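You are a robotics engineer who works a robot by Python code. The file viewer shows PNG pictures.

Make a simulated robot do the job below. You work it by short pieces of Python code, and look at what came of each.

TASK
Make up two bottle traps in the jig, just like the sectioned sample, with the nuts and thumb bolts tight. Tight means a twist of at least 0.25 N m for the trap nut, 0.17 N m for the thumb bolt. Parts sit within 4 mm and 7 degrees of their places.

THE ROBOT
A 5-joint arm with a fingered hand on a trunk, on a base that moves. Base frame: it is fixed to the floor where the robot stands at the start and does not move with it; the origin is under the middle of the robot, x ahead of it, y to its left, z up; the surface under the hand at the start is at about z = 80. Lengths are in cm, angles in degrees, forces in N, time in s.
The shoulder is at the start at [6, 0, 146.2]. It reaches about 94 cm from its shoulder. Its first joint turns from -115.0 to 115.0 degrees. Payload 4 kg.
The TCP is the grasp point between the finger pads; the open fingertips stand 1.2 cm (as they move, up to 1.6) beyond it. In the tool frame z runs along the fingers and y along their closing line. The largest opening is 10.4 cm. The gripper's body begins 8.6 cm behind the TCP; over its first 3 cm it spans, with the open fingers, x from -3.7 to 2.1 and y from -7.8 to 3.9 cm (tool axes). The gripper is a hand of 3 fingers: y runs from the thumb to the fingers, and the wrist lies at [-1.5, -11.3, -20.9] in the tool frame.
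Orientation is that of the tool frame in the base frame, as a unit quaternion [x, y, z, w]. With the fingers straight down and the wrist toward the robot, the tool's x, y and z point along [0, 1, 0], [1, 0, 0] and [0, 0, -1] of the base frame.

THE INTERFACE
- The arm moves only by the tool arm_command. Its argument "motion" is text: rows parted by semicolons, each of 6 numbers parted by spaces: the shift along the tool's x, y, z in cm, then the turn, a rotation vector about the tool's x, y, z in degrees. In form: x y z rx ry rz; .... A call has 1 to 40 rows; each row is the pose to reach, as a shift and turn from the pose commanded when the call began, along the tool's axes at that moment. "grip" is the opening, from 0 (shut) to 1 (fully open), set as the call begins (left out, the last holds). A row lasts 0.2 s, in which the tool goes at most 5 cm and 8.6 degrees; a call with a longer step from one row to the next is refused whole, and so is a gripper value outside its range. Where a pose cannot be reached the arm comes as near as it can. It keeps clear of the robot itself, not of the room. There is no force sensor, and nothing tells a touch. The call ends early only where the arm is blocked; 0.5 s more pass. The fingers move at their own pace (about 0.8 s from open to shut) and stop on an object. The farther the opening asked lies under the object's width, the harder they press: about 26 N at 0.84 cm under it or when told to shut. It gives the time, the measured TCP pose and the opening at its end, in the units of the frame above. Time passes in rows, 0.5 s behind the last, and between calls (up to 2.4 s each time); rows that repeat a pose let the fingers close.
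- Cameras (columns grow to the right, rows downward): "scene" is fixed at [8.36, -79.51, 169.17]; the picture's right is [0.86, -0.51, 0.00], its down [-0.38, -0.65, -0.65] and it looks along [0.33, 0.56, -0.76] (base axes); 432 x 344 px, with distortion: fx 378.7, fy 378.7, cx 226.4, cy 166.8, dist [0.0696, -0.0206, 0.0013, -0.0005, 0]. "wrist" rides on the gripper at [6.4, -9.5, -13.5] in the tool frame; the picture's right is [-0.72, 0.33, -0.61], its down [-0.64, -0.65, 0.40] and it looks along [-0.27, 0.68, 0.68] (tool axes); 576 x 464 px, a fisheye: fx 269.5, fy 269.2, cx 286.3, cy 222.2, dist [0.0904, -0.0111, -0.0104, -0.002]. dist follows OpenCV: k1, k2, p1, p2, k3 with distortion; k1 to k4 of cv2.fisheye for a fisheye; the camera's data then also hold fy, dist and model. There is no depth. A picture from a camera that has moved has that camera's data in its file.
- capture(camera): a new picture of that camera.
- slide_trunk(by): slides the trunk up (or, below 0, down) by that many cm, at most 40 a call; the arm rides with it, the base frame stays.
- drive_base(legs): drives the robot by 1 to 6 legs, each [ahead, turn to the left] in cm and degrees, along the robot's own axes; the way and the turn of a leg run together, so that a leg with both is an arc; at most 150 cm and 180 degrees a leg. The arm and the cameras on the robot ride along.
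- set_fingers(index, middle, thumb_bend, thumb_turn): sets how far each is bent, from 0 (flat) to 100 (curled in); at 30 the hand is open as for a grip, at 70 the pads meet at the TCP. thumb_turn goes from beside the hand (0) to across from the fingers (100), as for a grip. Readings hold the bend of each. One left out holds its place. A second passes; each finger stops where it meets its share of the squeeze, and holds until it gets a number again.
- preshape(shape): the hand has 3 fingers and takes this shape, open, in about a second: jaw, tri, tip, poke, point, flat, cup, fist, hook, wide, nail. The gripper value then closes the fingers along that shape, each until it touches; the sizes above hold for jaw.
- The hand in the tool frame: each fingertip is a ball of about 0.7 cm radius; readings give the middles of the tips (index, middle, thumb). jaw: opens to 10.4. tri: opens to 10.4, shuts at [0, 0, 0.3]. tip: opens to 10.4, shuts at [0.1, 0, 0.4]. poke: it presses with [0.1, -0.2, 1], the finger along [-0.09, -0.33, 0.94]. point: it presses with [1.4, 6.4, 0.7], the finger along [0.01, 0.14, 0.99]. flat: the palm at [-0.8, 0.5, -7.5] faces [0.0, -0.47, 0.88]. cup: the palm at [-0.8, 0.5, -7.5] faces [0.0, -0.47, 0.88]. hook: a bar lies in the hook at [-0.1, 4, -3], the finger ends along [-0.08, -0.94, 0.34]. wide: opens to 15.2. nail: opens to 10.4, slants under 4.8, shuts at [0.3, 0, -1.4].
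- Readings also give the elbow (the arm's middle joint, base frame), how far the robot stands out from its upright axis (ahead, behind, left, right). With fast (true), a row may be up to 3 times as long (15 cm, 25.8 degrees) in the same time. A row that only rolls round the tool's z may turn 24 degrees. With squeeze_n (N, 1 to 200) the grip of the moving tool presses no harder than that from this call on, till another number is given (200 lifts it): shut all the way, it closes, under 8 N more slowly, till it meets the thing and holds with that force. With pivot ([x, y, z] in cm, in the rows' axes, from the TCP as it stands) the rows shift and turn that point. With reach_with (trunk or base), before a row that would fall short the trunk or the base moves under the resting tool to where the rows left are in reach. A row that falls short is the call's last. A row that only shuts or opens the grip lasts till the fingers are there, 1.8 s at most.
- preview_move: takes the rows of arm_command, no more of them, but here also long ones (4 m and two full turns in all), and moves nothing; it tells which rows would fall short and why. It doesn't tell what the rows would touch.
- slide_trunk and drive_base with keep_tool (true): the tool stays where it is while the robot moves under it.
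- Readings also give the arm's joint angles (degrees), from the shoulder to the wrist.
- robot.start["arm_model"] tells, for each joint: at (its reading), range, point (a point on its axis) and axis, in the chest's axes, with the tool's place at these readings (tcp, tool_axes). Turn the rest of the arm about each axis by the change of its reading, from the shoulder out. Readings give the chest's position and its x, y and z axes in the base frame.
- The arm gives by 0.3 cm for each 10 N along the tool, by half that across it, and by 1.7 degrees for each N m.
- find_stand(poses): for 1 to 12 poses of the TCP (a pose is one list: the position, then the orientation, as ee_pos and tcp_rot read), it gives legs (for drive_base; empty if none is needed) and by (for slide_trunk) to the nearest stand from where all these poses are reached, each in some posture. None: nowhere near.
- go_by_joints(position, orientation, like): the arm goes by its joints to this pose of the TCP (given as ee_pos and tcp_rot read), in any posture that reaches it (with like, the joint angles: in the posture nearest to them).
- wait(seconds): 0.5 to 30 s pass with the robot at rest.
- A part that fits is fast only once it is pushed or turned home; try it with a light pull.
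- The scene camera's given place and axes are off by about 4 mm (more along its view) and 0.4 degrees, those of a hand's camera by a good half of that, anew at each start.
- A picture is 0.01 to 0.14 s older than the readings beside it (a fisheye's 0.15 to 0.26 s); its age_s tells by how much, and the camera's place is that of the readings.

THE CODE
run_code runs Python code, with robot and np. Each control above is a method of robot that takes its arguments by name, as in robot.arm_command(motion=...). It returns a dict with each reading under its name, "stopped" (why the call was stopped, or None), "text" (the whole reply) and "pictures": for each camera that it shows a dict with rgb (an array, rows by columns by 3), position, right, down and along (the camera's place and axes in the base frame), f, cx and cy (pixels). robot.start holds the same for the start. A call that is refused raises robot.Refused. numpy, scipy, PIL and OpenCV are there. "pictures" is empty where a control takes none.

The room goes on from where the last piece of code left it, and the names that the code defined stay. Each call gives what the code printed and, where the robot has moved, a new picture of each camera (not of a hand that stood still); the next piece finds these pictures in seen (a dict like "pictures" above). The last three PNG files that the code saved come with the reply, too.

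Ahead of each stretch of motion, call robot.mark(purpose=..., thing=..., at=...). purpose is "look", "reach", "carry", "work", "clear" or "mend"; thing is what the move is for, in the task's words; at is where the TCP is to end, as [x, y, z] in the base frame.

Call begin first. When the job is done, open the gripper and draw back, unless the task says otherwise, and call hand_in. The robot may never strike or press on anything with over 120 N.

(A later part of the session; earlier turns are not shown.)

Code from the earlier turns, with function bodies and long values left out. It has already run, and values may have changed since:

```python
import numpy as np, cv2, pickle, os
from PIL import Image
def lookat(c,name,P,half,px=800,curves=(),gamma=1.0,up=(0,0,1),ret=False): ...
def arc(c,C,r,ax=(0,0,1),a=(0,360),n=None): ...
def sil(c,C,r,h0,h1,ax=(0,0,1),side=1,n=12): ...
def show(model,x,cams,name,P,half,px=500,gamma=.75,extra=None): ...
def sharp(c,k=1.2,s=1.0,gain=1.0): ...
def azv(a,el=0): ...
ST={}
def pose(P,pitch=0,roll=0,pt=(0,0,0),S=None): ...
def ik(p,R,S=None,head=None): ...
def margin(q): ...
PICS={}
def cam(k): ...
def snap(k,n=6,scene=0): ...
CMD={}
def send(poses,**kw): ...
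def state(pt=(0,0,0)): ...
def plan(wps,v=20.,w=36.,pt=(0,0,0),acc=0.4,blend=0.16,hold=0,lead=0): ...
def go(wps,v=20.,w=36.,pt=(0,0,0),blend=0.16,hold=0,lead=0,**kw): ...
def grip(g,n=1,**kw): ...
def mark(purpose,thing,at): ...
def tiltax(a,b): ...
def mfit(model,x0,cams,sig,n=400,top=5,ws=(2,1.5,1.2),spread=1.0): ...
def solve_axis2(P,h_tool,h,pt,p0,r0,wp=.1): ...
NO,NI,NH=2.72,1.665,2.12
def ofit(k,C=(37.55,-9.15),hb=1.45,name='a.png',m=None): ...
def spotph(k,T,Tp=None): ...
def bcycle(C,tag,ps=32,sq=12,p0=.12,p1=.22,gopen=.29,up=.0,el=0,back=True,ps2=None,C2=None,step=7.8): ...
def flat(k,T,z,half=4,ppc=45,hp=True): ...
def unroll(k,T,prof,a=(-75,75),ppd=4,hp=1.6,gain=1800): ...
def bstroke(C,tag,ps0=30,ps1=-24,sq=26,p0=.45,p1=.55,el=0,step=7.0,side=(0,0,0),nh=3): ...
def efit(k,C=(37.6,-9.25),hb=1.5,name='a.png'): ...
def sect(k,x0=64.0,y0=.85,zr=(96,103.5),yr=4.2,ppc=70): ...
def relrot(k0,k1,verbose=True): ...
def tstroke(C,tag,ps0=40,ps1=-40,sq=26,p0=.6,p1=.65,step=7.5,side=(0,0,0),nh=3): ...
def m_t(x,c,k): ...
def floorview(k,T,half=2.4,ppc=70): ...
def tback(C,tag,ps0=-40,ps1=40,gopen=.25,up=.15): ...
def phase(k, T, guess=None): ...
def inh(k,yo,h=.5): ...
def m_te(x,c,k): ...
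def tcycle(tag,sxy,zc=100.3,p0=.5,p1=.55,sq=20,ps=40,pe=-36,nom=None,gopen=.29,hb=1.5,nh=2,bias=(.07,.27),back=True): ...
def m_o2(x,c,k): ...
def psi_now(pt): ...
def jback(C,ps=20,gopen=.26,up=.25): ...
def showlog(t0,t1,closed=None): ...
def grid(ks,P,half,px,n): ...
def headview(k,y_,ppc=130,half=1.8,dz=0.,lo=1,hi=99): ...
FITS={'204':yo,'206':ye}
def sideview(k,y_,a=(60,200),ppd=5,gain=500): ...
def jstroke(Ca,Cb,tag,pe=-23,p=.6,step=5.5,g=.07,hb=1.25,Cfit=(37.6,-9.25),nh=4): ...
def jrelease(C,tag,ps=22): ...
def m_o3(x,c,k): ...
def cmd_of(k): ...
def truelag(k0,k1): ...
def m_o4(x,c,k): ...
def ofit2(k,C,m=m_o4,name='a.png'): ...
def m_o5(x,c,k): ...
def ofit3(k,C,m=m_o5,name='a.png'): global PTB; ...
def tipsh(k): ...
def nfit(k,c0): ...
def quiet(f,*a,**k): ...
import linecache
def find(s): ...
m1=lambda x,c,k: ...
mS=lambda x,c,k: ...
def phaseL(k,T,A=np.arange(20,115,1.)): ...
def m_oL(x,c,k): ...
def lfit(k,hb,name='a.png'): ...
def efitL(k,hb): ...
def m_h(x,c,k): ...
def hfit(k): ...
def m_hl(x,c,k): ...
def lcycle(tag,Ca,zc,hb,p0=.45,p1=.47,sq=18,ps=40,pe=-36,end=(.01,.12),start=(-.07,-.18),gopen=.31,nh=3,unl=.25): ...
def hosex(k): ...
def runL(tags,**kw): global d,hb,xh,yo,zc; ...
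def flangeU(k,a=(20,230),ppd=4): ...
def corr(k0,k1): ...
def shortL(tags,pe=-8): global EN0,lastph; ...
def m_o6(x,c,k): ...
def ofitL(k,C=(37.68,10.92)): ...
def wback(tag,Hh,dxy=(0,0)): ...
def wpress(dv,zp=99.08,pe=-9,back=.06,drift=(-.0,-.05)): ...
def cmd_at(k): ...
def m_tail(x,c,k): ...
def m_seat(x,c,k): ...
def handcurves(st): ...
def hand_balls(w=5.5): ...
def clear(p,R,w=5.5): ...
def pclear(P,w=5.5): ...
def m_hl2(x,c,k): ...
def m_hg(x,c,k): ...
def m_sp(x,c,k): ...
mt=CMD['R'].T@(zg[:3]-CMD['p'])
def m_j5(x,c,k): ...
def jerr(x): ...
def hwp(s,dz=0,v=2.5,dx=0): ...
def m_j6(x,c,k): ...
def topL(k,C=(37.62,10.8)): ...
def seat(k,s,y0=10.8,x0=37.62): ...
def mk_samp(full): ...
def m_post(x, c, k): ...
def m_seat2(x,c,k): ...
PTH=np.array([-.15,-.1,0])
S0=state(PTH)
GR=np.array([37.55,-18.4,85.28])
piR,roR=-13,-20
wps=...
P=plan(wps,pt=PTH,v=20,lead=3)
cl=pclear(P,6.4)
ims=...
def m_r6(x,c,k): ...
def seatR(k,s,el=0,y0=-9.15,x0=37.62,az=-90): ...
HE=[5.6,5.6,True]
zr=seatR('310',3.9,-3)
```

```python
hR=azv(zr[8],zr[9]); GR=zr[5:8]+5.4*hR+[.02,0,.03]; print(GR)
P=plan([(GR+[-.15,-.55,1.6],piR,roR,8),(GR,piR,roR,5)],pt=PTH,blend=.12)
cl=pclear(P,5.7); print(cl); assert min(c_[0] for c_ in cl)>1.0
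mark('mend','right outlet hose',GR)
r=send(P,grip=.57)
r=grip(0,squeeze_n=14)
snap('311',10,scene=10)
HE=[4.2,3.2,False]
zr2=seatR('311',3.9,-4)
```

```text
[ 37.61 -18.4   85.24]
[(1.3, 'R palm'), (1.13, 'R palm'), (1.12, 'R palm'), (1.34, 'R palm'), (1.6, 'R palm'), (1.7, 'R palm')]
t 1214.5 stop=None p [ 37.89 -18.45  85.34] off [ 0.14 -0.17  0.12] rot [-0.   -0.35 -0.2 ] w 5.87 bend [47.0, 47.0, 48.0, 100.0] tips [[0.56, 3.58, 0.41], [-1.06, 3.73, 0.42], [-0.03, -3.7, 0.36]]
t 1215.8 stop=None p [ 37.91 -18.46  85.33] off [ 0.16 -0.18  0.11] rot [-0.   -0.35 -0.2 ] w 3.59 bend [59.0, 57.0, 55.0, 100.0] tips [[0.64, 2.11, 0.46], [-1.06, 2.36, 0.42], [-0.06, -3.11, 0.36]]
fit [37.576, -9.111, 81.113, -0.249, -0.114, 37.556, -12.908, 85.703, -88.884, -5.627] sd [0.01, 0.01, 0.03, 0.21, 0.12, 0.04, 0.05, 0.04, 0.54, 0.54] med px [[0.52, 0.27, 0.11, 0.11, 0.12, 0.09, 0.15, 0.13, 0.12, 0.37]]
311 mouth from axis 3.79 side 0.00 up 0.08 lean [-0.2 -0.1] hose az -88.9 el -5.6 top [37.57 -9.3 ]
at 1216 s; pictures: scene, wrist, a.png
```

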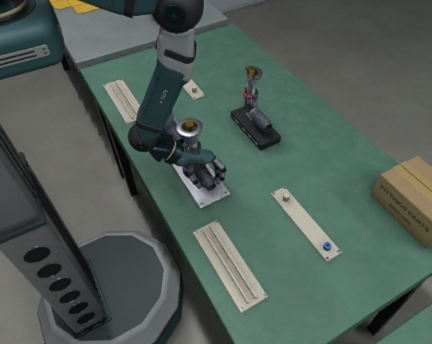

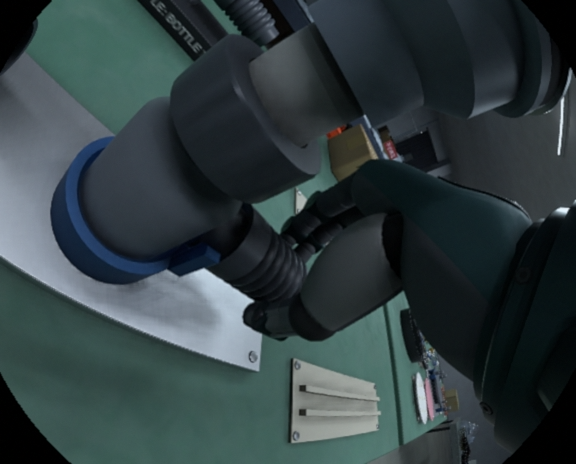

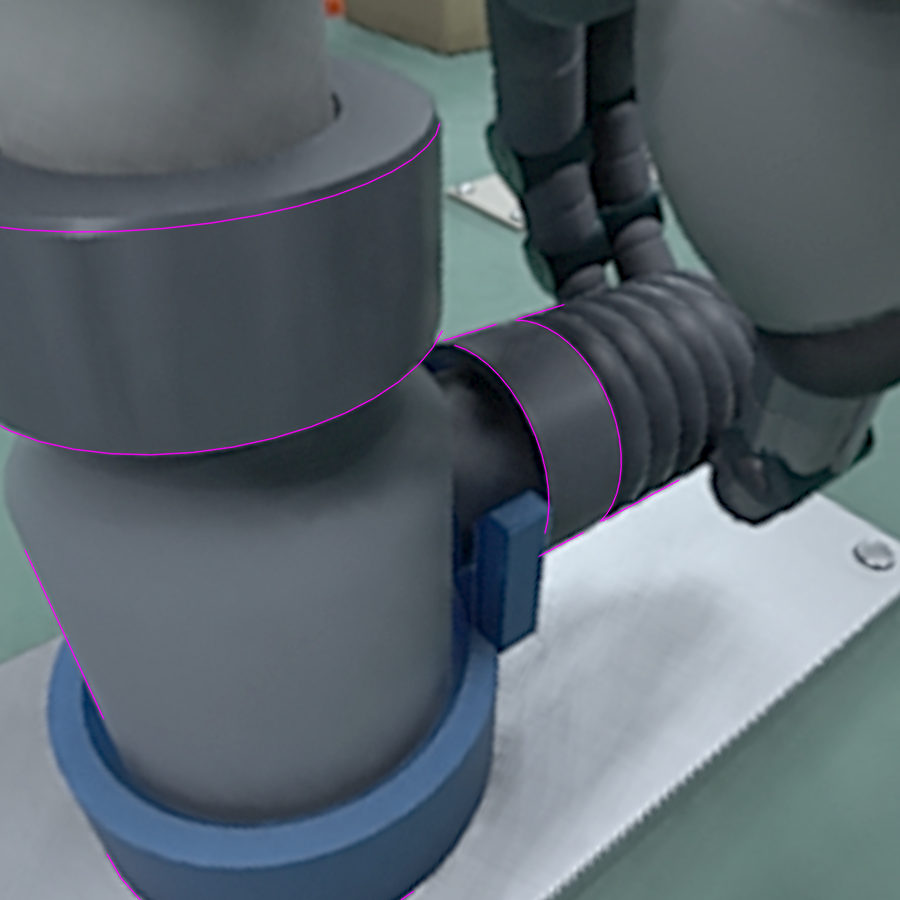

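```python
ht=CMD['R'].T@-azv(-89.2,-5.0); mt=CMD['R'].T@(np.array([37.57,-12.93,85.66])-CMD['p']); print(ht,mt)
d=azv(-90.0); M0=np.array([37.57,-12.93,85.64])
def rwp(s,dz=0,v=2.5,dx=0,dd=None):
    M=M0-d*s+[dx,0,dz]; (p_,r_),e=solve_axis2(M,ht,-(d if dd is None else dd),mt,-20,-20,wp=.05); return (M,p_,r_,v)
for s in (0,-1,-1.9,.4,.9):
    w_=rwp(s); print(s,np.round(w_[1:3],1),clear(*pose(*w_[:3],mt),3.6),pose(*w_[:3],mt)[0].round(2),round(margin(ik(*pose(*w_[:3],mt)))))
st=state(mt); w1=rwp(-1.0); w2=rwp(-1.85,0,2.5)
P=plan([(w1[0],st[3]+(w1[1]-st[3])*.5,st[4]+(w1[2]-st[4])*.5,2),w2],pt=mt,w=12,blend=.12,hold=1,lead=1)
print(pclear(P,3.6))
mark('mend','right outlet hose',P[-1][0])
r=send(P,grip=0,squeeze_n=20)
snap('312',10,scene=10)
def m_r7(x,c,k):
    B=np.array(x[:3]); ax=tiltax(x[3],x[4]); d=azv(x[10]); d=d-ax*(d@ax); d/=np.linalg.norm(d); S=B+4.51*ax
    return m_r6(x,c,k)+[sil(c,S,1.57,3.9,4.6,d,1,5),sil(c,S,1.57,4.2,4.7,d,-1,4),arc(c,S+d*4.8,1.55,d,(-50,50))]
zr3=mfit(m_r7,[37.57,-9.12,81.1,0,0,37.57,-14.8,85.62,-90,0,-90],[cam('312')],sig=[.15,.15,.06,1,1,.25,.3,.25,4,4,1.5],n=2500)
show(m_r7,zr3,[cam('312')],'a.png',[37.6,-14,86],6.5,900,gamma=.6)
e=zr3[5:8]-zr3[:3]-4.51*tiltax(*zr3[3:5]); print('mouth %.2f side %.2f up %.2f'%(-e[1],e[0],e[2]),topL('312',(37.6,-9.3)))
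```

```text
[ 0.89 -0.24 -0.39] [ 4.77 -1.37 -2.06]
0 [-25.1 -18.3] (1.61, 'R palm') [ 37.67 -18.3   85.69] 24
-1 [-21.9 -20.5] (2.28, 'R palm') [ 37.67 -19.3   85.68] 28
-1.9 [-19.5 -22.3] (2.82, 'R palm') [ 37.68 -20.2   85.68] 32
0.4 [-26.5 -17.4] (1.32, 'R palm') [ 37.67 -17.9   85.69] 22
0.9 [-28.4 -16.1] (0.98, 'R palm') [ 37.67 -17.4   85.69] 19
[(1.72, 'R palm'), (1.73, 'R palm'), (1.8, 'R palm'), (1.99, 'R palm'), (2.25, 'R palm'), (2.49, 'R palm'), (2.68, 'R palm'), (2.78, 'R palm'), (2.79, 'R palm')]
t 1217.7 stop=None p [ 37.71 -20.19  85.72] off [ 0.04 -0.04  0.04] rot [-0.01 -0.15 -0.02] w 3.35 bend [60.0, 58.0, 55.0, 100.0] tips [[0.64, 2.11, 0.46], [-1.07, 2.27, 0.42], [-0.04, -2.67, 0.36]]
fit [37.693, -9.215, 81.21, -0.778, 0.033, 37.806, -14.668, 85.742, -90.854, 0.113, -90.484] sd [0.01, 0.01, 0.02, 0.16, 0.09, 0.04, 0.06, 0.04, 0.61, 0.52, 0.33] med px [[0.41, 0.21, 0.12, 0.08, 0.09, 0.04, 0.12, 0.11, 0.22, 0.17, 0.6, 0.23, 0.36]]
mouth 5.46 side 0.17 up 0.02 [37.6 -9.3]
at 1218 s; pictures: scene, wrist, a.png
```

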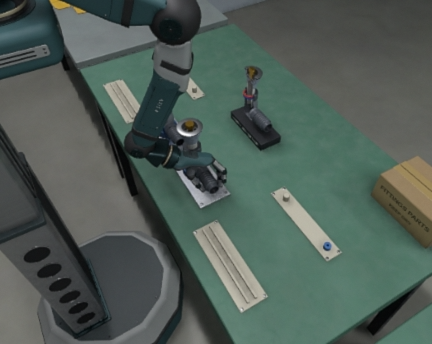

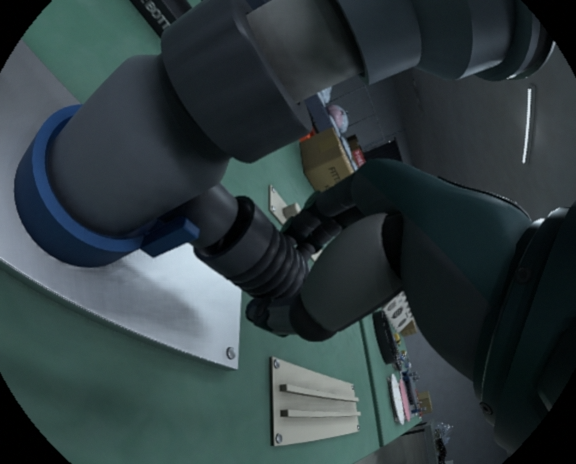

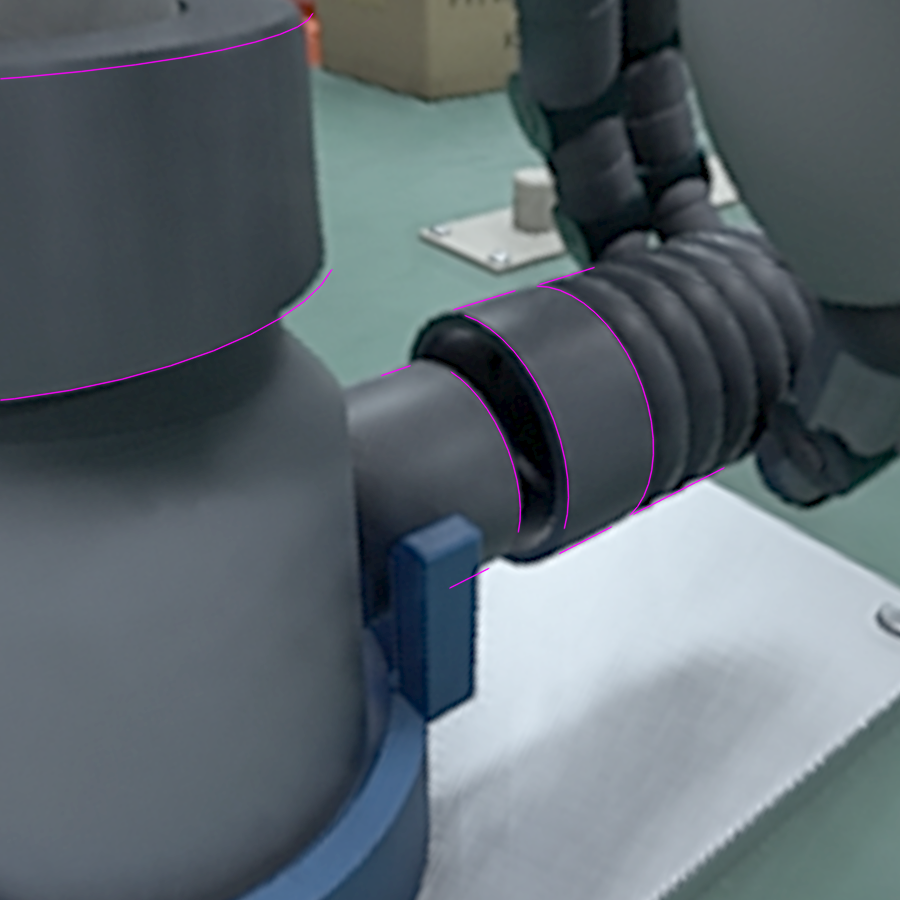

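```python
ht=CMD['R'].T@-azv(-90.6,0.0); d=azv(-90.2); M0=np.array([37.40,-12.93,85.63])
def rwp(s,dz=0,v=2.5,dx=0,p0=-24.5,wp=1.0):
    M=M0-d*s+[dx,0,dz]; (p_,r_),e=solve_axis2(M,ht,-d,mt,p0,-19,wp=wp); return (M,p_,r_,v)
for s in (-2.3,-1,0,.58): print(s,solve_axis2(M0-d*s,ht,-d,mt,-24.5,-19,wp=1.0),clear(*pose(*rwp(s)[:3],mt),3.6))
P=plan([rwp(-2.3,0,2,p0=-21),rwp(-1.4,0,2,p0=-23),rwp(-.7,0,2)],pt=mt,w=10,blend=.1,hold=1)
mark('work','right outlet hose',pose(*rwp(.58)[:3],mt)[0])
r=send(P)
snap('313',10,scene=10)
def m_r6(x,c,k):
    B=np.array(x[:3]); ax=tiltax(x[3],x[4]); C=np.array(x[5:8]); h=azv(x[8],x[9]); Lc,Rc=1.655,2.02
    return [arc(c,B+10.9*ax,NO-.08,ax,(-30,70)),arc(c,B+(10.9-NH+.05)*ax,NO,ax,(-60,55)),sil(c,B,2.78,3,6.5,ax,side=-1),sil(c,B,2.78,6,6.7,ax,side=1,n=4),arc(c,np.r_[B[:2],81.12],3.56,a=(-70,20)),
       sil(c,C,Rc,.4,1.5,h,1,6),sil(c,C,Rc,.7,1.5,h,-1,6),arc(c,C,Rc,h,(-60,40)),arc(c,C+Lc*h,Rc,h,(-70,70)),sil(c,C,2.0,2.0,HE[0],h,1,7),sil(c,C,2.0,2.0,HE[1],h,-1,6)]
zr4=seatR('313',4.35,0)
```

```text
-2.3 (array([-23.64, -21.46]), array([ 1.76, -0.05, -1.57])) (3.19, 'R palm')
-1 (array([-24.11, -20.04]), array([ 0.87, -0.01, -0.75])) (2.33, 'R palm')
0 (array([-24.45, -18.95]), array([ 0.11, -0.  , -0.1 ])) (1.6, 'R palm')
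0.58 (array([-24.64, -18.32]), array([-0.35, -0.  ,  0.29])) (1.14, 'R palm')
t 1219.6 stop=None p [ 37.57 -19.01  85.79] off [ 0.09 -0.01  0.06] rot [-0.07 -0.19 -0.03] w 3.30 bend [60.0, 58.0, 55.0, 100.0] tips [[0.57, 1.92, 0.41], [-1.07, 2.27, 0.42], [0.12, -2.63, 0.22]]
fit [37.478, -9.12, 81.112, -1.081, 0.287, 37.598, -13.407, 85.588, -92.833, 0.861] sd [0.01, 0.01, 0.02, 0.24, 0.11, 0.05, 0.06, 0.03, 0.65, 0.49] med px [[0.9, 0.14, 0.33, 0.15, 0.08, 0.08, 0.13, 0.09, 0.11, 0.26, 0.2]]
313 mouth from axis 4.31 side 0.21 up -0.03 lean [-1.1  0.3] hose az -92.8 el 0.9 top [37.59 -9.29]
at 1220 s; pictures: scene, wrist, a.png
```

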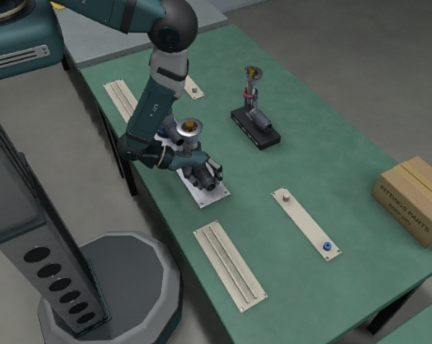

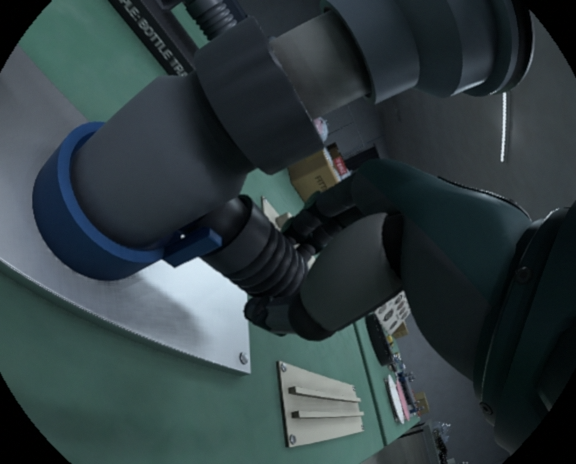

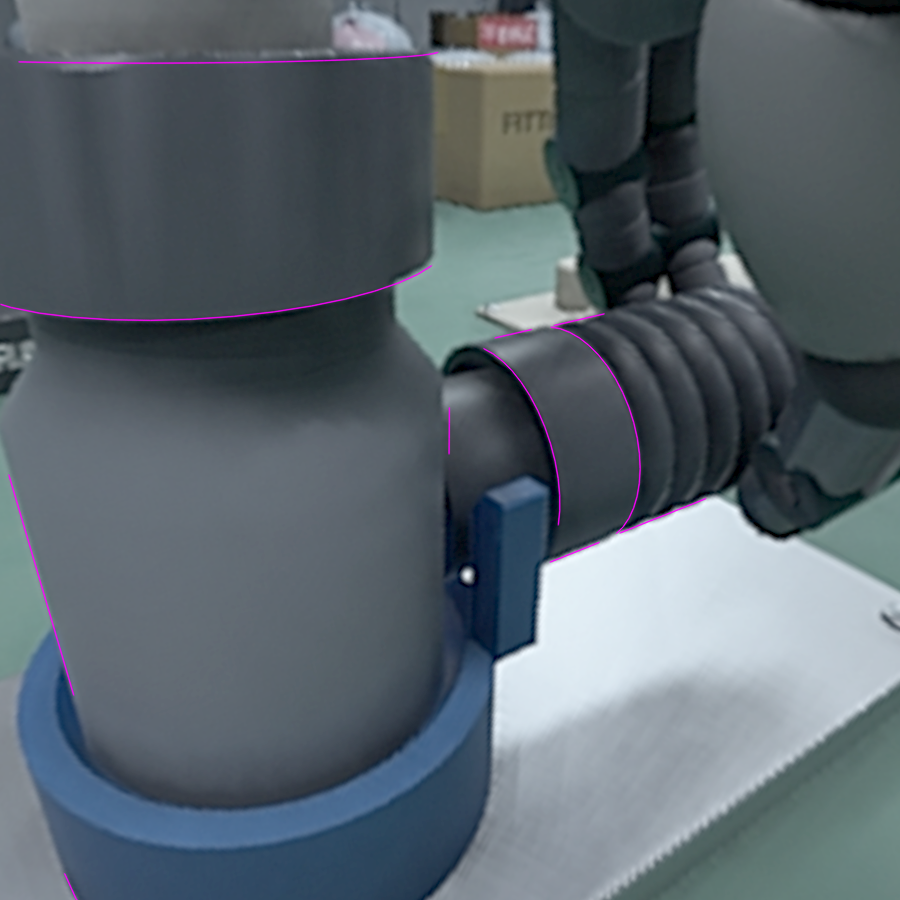

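```python
ht=CMD['R'].T@-azv(-92.0,0.6)
def rwp(s,dz=0,v=2.5,dx=0,p0=-24.3,wp=1.0):
    M=M0-d*s+[dx,0,dz]; (p_,r_),e=solve_axis2(M,ht,-d,mt,p0,-19,wp=wp); return (M,p_,r_,v)
P=plan([rwp(-.05,-.02,1.6,-.04),rwp(.6,-.12,1.2,-.04)],pt=mt,w=10,blend=.1,hold=1); print(pclear(P,3.6))
r=send(P)
snap('314',10,scene=10)
zr5=seatR('314',3.5,0)
```

```text
[(2.08, 'R palm'), (1.89, 'R palm'), (1.61, 'R palm'), (1.39, 'R palm'), (1.2, 'R palm'), (1.06, 'R palm'), (1.03, 'R palm'), (1.03, 'R palm')]
t 1221.3 stop=None p [ 37.72 -18.01  85.64] off [ 0.13 -0.31  0.06] rot [-0.07 -0.28 -0.2 ] w 3.27 bend [60.0, 57.0, 58.0, 100.0] tips [[0.51, 2.13, 0.4], [-1.02, 2.45, 0.46], [-0.05, -2.72, 0.37]]
fit [37.583, -9.118, 81.17, -0.451, 0.899, 37.516, -12.579, 85.73, -89.714, 0.037] sd [0.02, 0.01, 0.02, 0.21, 0.12, 0.05, 0.07, 0.03, 0.69, 0.45] med px [[0.49, 0.09, 0.09, 0.22, 0.07, 0.03, 0.03, 0.05, 0.13, 0.14, 0.35]]
314 mouth from axis 3.53 side -0.03 up 0.05 lean [-0.5  0.9] hose az -89.7 el 0.0 top [37.59 -9.  ]
at 1221 s; pictures: scene, wrist, a.png
```

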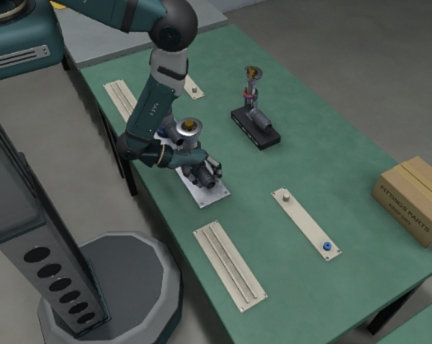

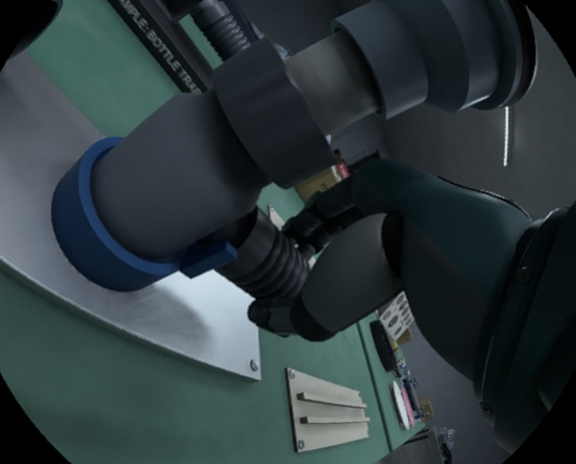

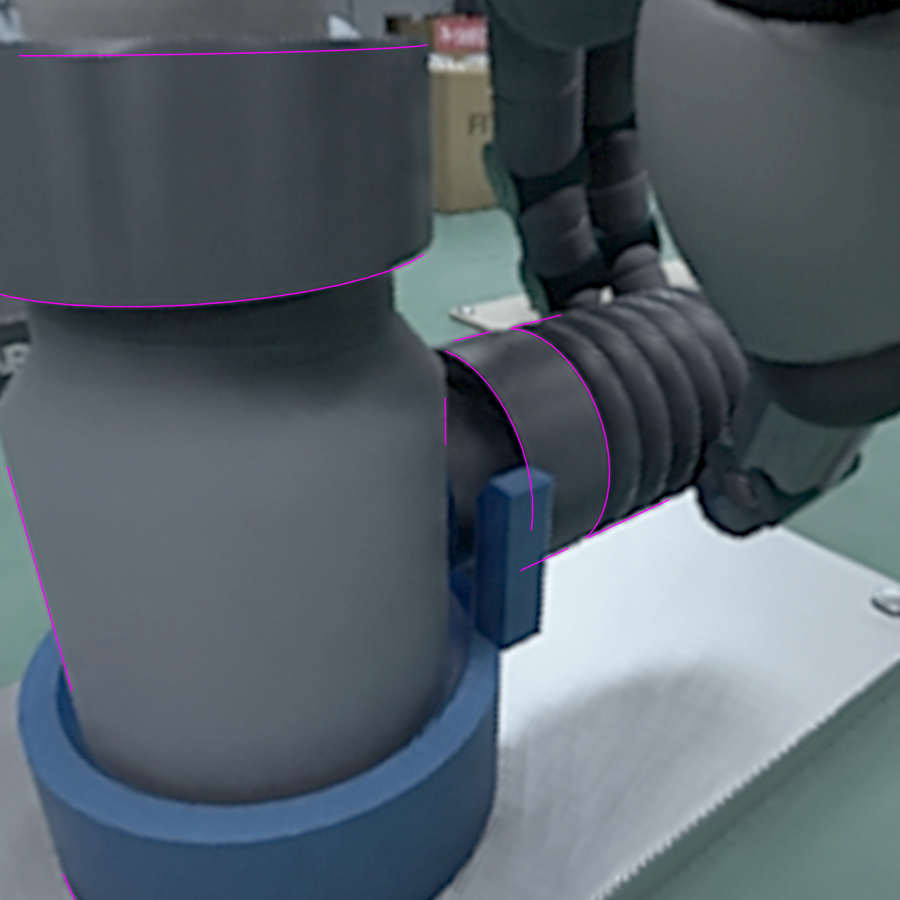

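```python
mark('work','right outlet hose',pose(*rwp(-.2)[:3],mt)[0])
r=go([rwp(.2,-.08,1.5,-.04),rwp(-.2,-.02,.8,-.04)],pt=mt,w=10,blend=.1,hold=1)
snap('315',10,scene=10)
zr6=seatR('315',3.62,0)
```

```text
t 1222.8 stop=None p [ 37.51 -18.39  85.63] off [-0.02  0.11 -0.09] rot [-0.22 -0.    0.08] w 3.27 bend [60.0, 58.0, 55.0, 100.0] tips [[0.56, 2.05, 0.35], [-1.13, 2.29, 0.41], [0.11, -2.71, 0.33]]
fit [37.516, -9.083, 81.146, 0.341, -0.058, 37.494, -12.626, 85.627, -91.17, -0.187] sd [0.02, 0.01, 0.02, 0.32, 0.19, 0.05, 0.06, 0.03, 0.75, 0.48] med px [[0.45, 0.63, 0.17, 0.94, 0.15, 0.08, 0.03, 0.06, 0.12, 0.23, 0.15]]
315 mouth from axis 3.54 side -0.05 up -0.03 lean [ 0.3 -0.1] hose az -91.2 el -0.2 top [37.74 -9.15]
at 1223 s; pictures: scene, wrist, a.png
```

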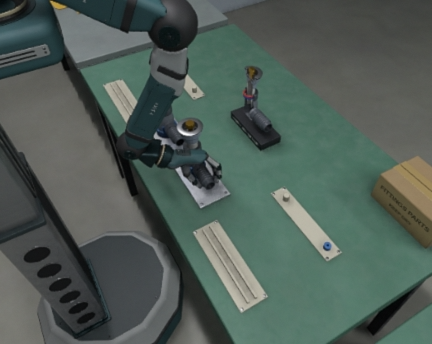

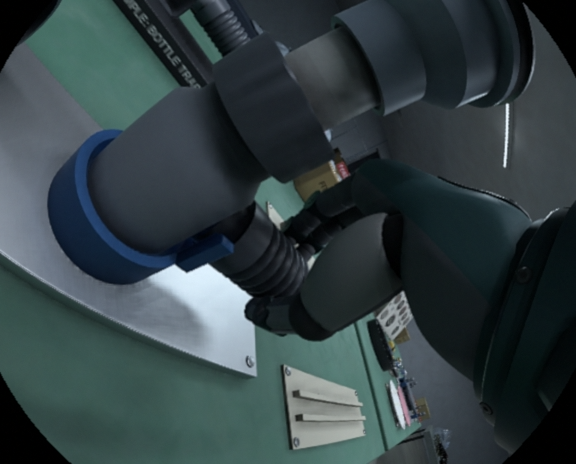

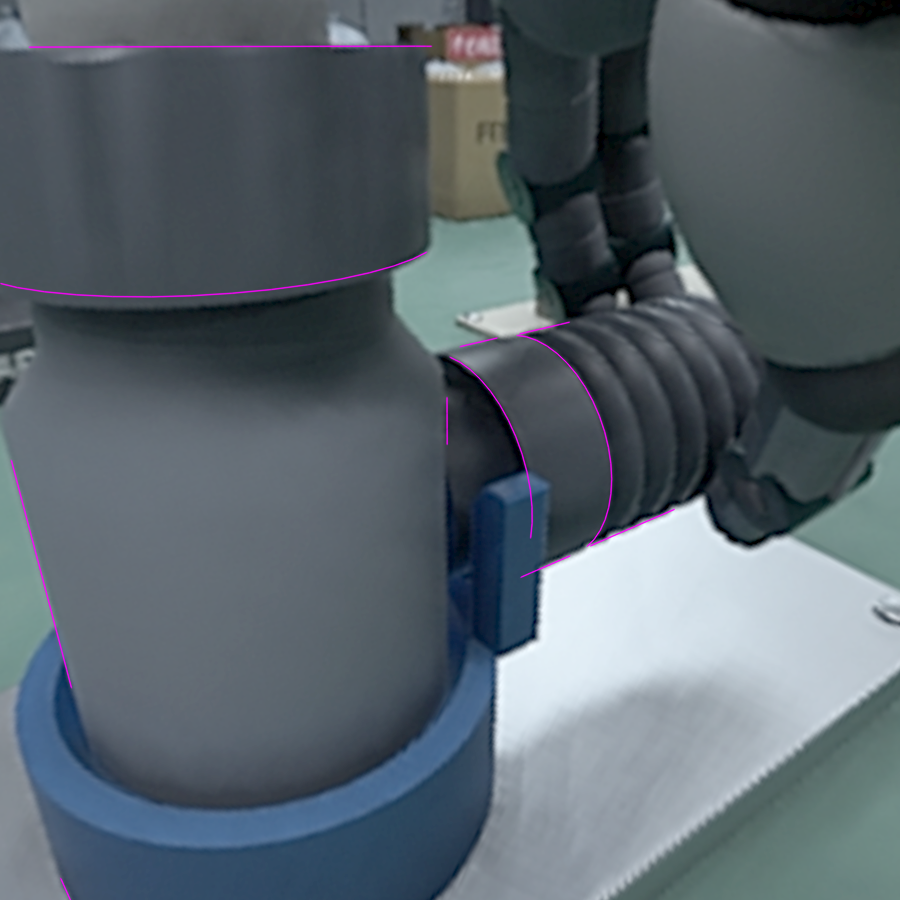

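```python
SRC={int(k[4:]):''.join(linecache.cache[k][2]) for k in linecache.cache if k.startswith('code')}
showlog(288,332); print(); showlog(540,580)
ii=[i for i in SRC if any("snap('%d'"%n in SRC[i] for n in range(72,82))]
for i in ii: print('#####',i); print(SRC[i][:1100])
```

```text
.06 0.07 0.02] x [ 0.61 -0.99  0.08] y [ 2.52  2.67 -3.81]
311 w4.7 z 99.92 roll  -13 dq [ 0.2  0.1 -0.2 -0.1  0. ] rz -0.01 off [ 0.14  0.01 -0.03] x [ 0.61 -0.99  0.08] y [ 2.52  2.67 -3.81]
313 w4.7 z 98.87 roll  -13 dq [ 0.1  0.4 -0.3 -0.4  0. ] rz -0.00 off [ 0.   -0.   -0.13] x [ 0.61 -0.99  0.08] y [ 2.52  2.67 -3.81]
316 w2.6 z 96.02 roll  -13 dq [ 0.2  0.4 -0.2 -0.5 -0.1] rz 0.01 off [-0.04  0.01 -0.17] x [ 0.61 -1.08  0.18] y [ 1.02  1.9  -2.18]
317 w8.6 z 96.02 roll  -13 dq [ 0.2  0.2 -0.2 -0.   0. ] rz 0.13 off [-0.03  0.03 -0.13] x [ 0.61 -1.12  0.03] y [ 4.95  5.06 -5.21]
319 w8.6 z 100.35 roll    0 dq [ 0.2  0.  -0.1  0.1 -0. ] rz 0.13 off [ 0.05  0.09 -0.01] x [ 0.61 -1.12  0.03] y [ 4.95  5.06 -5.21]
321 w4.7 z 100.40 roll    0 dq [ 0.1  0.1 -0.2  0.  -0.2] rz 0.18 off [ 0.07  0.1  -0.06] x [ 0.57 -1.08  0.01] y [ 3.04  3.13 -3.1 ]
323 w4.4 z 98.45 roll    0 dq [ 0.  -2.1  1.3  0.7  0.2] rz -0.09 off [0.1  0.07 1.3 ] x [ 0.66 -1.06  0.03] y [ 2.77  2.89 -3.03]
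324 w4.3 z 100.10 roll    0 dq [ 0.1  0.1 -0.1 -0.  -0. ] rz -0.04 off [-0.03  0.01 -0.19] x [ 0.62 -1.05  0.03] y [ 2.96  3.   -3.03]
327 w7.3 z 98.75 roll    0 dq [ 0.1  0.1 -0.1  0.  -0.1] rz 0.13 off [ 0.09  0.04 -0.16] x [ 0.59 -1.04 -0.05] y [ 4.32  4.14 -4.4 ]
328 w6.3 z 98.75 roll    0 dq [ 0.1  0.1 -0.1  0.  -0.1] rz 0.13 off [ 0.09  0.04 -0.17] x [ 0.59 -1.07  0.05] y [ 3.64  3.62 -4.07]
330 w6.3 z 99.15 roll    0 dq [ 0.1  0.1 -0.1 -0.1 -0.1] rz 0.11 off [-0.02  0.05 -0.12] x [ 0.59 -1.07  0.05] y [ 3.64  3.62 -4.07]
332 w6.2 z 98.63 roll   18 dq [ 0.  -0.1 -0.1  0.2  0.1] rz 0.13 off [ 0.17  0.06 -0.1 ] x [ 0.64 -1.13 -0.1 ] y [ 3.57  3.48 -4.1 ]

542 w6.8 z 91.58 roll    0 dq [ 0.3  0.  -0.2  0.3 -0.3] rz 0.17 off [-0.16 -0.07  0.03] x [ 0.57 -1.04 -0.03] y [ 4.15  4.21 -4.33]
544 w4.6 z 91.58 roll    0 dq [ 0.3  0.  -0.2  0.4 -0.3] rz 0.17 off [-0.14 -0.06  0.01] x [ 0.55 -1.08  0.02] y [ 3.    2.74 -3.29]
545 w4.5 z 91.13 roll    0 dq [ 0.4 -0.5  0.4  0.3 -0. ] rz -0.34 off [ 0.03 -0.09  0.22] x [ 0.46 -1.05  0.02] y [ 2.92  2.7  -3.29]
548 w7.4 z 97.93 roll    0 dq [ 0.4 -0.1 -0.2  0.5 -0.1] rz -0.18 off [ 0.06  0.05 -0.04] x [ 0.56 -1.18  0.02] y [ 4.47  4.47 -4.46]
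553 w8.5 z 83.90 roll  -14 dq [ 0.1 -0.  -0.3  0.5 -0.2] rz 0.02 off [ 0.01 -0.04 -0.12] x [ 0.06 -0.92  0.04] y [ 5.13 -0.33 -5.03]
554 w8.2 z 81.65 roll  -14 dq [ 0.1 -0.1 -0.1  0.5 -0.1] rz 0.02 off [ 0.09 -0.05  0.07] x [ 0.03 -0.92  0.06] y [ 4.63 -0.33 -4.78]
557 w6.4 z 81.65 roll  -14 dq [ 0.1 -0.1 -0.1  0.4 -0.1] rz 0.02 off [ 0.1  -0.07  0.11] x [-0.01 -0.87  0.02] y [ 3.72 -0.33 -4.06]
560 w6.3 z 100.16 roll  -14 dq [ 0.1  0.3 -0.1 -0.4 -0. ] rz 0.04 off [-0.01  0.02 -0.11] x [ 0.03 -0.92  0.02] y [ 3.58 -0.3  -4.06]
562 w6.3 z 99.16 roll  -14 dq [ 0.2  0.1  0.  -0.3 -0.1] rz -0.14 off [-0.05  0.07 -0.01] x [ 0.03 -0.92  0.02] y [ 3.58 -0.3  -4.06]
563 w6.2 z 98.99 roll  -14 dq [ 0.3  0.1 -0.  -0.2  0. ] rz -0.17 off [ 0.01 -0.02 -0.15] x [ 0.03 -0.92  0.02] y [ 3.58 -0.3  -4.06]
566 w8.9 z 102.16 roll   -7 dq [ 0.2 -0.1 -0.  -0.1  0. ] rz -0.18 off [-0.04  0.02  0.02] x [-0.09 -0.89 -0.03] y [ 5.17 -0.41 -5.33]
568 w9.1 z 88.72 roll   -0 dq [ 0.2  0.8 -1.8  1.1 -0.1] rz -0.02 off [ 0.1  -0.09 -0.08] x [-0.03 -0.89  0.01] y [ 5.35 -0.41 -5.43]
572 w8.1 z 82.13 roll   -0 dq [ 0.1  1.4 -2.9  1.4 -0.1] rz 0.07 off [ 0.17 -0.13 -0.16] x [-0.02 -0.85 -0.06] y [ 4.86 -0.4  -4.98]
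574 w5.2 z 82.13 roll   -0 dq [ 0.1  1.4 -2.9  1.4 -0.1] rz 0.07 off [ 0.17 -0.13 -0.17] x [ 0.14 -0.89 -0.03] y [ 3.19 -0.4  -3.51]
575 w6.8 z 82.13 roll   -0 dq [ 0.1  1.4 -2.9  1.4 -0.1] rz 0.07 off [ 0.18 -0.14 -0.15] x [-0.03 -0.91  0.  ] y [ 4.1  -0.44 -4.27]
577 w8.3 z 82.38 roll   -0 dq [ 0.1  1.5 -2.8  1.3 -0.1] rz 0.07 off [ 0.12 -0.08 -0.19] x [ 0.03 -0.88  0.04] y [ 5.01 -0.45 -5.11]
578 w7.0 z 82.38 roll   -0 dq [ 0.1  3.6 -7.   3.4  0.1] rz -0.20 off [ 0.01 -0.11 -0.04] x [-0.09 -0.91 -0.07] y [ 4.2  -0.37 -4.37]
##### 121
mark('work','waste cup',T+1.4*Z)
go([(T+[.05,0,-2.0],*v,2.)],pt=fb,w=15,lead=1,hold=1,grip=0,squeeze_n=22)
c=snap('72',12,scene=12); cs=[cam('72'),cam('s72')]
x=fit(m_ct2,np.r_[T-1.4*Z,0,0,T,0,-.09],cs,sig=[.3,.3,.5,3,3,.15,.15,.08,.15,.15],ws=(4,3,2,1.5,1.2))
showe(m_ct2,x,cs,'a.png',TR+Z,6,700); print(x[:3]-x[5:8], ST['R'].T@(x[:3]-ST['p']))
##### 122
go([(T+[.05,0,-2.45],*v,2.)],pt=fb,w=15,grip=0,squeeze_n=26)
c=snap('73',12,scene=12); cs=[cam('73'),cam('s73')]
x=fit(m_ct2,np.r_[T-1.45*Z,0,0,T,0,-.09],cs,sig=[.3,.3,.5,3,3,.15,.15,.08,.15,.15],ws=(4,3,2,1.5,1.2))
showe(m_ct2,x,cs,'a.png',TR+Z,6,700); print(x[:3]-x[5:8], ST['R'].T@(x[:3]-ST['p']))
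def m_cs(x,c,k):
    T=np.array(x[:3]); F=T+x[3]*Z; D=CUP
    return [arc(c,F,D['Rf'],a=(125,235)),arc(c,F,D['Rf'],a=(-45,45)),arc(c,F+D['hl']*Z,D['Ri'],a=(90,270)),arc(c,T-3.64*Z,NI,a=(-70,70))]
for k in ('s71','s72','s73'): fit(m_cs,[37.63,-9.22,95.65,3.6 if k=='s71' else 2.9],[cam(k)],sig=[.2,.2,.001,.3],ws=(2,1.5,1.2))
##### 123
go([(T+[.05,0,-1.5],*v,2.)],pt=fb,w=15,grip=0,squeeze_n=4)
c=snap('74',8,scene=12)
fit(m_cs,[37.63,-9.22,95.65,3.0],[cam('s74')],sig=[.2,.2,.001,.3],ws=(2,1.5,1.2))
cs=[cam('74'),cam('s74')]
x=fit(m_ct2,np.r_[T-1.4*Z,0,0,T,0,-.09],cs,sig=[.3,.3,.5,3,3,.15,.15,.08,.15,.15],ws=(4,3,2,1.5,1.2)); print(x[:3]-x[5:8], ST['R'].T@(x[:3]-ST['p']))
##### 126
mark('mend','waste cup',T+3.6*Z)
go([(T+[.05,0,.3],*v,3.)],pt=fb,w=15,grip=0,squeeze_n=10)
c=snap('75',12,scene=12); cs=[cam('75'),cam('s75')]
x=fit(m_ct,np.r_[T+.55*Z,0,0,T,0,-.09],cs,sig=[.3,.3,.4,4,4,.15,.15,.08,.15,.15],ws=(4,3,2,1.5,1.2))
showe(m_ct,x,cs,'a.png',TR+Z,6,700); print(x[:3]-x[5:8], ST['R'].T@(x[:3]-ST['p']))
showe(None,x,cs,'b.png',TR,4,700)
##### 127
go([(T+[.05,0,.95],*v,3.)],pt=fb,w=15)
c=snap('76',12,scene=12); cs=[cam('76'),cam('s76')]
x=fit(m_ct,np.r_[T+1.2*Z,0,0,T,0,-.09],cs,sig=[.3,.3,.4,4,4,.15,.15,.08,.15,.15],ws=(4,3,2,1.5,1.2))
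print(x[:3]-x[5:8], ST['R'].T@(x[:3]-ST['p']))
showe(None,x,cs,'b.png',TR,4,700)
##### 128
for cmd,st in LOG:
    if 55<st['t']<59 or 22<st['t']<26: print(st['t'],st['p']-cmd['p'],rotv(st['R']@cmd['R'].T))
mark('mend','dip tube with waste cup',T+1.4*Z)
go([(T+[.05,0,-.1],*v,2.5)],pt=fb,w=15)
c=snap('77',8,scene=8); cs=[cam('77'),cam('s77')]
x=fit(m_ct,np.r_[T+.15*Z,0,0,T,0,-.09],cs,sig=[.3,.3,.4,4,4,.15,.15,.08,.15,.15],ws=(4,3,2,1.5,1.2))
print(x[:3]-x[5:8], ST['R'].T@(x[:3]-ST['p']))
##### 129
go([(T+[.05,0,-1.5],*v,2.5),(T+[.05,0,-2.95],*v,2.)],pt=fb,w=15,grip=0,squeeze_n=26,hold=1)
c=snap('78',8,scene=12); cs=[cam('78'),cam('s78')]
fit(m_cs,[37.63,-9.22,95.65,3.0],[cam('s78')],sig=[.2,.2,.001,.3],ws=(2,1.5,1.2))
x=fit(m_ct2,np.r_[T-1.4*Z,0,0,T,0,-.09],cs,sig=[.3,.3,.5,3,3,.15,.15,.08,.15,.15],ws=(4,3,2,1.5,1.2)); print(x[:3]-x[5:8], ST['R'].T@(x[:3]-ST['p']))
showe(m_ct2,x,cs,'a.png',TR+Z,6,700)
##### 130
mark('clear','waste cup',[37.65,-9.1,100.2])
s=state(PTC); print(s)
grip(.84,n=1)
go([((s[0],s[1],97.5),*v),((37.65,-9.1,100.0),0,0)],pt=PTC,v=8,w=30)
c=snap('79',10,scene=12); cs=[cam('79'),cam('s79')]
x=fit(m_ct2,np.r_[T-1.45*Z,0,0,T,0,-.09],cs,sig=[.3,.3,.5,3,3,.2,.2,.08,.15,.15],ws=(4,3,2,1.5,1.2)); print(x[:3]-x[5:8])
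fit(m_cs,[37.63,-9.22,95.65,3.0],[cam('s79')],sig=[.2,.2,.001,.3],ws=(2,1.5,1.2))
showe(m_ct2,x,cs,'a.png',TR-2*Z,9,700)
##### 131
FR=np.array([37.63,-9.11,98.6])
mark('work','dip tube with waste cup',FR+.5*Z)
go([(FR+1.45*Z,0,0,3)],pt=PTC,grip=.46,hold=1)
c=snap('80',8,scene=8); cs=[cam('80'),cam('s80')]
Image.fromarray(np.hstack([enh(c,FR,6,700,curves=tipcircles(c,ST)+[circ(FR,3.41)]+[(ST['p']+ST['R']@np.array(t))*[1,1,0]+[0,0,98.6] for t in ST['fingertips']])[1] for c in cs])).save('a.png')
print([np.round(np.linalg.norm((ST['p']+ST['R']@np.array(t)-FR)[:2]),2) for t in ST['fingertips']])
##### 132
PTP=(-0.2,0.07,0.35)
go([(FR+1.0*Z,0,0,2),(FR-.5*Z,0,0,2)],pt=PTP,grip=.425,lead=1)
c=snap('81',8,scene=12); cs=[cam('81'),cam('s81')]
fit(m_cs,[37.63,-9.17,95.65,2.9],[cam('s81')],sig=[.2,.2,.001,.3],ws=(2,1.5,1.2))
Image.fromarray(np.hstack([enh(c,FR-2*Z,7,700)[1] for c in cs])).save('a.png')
at 1223 s; pictures: none, as the robot has not moved
```

```python
for rng,A in [(range(183,231),np.arange(0,110,1.)),(range(257,299),np.arange(20,115,1.))]:
    for n in rng:
        k=str(n)
        if k in FITS and k in PICS: print(k,round(PICS[k]['st']['t']),phaseL(k,FITS[k],A=A),end=' | ')
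    print('\n')
ii=[i for i in SRC if any("snap('%d'"%n in SRC[i] for n in range(130,137))]
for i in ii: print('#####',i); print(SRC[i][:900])
```

```text
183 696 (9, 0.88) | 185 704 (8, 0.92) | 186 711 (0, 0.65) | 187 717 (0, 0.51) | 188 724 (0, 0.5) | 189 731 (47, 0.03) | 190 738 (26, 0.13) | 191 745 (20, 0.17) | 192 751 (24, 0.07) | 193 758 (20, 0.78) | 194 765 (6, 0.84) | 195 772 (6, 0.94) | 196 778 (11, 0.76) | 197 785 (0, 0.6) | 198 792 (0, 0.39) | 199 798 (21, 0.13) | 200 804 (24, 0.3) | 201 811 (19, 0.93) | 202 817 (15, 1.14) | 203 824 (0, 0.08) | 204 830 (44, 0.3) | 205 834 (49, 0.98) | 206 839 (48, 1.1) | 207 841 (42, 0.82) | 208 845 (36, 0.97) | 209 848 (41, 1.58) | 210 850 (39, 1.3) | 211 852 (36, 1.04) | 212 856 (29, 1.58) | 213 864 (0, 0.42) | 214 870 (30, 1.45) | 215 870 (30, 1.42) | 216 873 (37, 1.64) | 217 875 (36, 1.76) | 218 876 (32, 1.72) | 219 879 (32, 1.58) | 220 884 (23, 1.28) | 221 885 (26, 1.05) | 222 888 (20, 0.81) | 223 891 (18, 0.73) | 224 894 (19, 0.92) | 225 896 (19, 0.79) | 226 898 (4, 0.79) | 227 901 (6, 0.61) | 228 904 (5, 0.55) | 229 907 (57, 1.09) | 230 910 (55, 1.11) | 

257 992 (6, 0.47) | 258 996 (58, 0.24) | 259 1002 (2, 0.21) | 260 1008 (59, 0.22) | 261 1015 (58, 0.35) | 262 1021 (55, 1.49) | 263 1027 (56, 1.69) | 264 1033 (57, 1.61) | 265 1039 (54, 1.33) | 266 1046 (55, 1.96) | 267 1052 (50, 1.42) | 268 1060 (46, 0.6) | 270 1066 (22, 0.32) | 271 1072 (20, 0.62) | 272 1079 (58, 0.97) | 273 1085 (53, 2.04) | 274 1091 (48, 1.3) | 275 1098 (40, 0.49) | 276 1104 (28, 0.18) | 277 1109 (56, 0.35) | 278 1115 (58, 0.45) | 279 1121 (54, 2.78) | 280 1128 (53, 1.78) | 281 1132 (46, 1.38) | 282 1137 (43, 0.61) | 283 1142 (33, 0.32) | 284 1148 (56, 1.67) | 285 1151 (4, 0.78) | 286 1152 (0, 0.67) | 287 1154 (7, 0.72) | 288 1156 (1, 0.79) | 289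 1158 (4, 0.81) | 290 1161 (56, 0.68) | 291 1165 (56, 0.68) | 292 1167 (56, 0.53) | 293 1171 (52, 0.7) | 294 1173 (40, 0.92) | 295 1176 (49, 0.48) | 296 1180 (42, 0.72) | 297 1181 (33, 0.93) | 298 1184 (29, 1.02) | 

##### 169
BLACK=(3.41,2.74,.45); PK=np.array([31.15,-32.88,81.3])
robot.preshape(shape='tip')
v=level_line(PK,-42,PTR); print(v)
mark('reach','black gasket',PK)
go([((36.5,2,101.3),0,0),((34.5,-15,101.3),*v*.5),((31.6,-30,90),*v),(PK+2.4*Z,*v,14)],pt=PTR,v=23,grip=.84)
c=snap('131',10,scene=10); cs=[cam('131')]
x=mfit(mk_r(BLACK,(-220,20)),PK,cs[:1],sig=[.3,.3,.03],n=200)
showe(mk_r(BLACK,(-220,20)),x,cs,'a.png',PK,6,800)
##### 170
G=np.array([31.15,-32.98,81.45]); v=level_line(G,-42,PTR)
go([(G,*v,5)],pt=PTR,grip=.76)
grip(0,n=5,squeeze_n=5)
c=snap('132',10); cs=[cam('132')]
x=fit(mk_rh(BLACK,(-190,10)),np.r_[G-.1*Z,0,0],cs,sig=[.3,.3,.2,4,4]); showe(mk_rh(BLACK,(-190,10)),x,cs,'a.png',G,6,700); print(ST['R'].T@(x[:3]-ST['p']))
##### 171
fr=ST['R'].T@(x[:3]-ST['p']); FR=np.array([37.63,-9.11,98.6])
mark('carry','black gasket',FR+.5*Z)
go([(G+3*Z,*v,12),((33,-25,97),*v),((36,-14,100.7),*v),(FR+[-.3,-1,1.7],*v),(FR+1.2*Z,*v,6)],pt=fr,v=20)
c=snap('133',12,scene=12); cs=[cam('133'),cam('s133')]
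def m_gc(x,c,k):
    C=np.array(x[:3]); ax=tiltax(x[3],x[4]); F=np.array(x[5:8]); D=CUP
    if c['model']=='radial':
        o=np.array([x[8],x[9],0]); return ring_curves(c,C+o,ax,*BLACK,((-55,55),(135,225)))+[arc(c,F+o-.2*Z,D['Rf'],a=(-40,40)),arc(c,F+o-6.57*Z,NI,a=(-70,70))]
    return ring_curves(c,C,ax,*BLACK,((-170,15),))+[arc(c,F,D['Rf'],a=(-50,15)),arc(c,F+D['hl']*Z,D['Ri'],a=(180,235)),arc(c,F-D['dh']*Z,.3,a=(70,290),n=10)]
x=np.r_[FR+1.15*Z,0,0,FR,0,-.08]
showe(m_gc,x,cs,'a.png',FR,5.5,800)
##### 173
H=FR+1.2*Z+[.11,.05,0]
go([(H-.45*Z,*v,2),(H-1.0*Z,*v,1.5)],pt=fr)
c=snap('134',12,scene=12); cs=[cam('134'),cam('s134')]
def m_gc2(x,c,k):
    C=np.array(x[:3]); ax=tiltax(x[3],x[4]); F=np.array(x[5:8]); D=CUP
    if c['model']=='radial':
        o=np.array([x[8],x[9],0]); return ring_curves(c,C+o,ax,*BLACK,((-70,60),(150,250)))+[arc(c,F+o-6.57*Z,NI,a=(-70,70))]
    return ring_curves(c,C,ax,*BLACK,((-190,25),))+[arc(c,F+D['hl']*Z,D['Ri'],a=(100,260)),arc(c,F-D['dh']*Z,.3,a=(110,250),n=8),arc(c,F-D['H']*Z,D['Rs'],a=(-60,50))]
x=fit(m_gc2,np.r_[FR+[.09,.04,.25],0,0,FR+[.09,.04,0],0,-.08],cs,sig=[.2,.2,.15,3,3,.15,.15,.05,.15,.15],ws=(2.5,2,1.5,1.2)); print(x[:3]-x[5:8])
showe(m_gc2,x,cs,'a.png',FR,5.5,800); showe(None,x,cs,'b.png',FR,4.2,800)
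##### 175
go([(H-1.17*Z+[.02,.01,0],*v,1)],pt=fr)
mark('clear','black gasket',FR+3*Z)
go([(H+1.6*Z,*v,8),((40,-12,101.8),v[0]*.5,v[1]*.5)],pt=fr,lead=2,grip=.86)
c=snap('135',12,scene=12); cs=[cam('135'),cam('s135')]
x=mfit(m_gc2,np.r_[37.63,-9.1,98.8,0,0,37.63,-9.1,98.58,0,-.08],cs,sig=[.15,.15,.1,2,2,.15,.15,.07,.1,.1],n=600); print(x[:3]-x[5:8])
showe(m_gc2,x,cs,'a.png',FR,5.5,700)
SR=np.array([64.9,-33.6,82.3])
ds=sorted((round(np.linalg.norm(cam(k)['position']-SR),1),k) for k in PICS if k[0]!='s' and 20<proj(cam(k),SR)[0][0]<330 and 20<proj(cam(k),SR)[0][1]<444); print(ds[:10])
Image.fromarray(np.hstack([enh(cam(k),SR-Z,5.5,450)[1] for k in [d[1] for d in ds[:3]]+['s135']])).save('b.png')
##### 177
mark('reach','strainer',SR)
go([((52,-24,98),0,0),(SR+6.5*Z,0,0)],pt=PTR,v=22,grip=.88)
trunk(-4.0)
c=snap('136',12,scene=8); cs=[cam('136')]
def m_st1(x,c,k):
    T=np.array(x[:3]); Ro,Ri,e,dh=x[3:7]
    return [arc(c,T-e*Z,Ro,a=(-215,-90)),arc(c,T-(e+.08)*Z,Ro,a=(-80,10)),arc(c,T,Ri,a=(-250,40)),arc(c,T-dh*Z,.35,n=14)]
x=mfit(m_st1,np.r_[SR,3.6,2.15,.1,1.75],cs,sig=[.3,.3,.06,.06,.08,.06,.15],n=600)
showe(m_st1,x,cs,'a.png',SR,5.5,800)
at 1223 s; pictures: none, as the robot has not moved
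```

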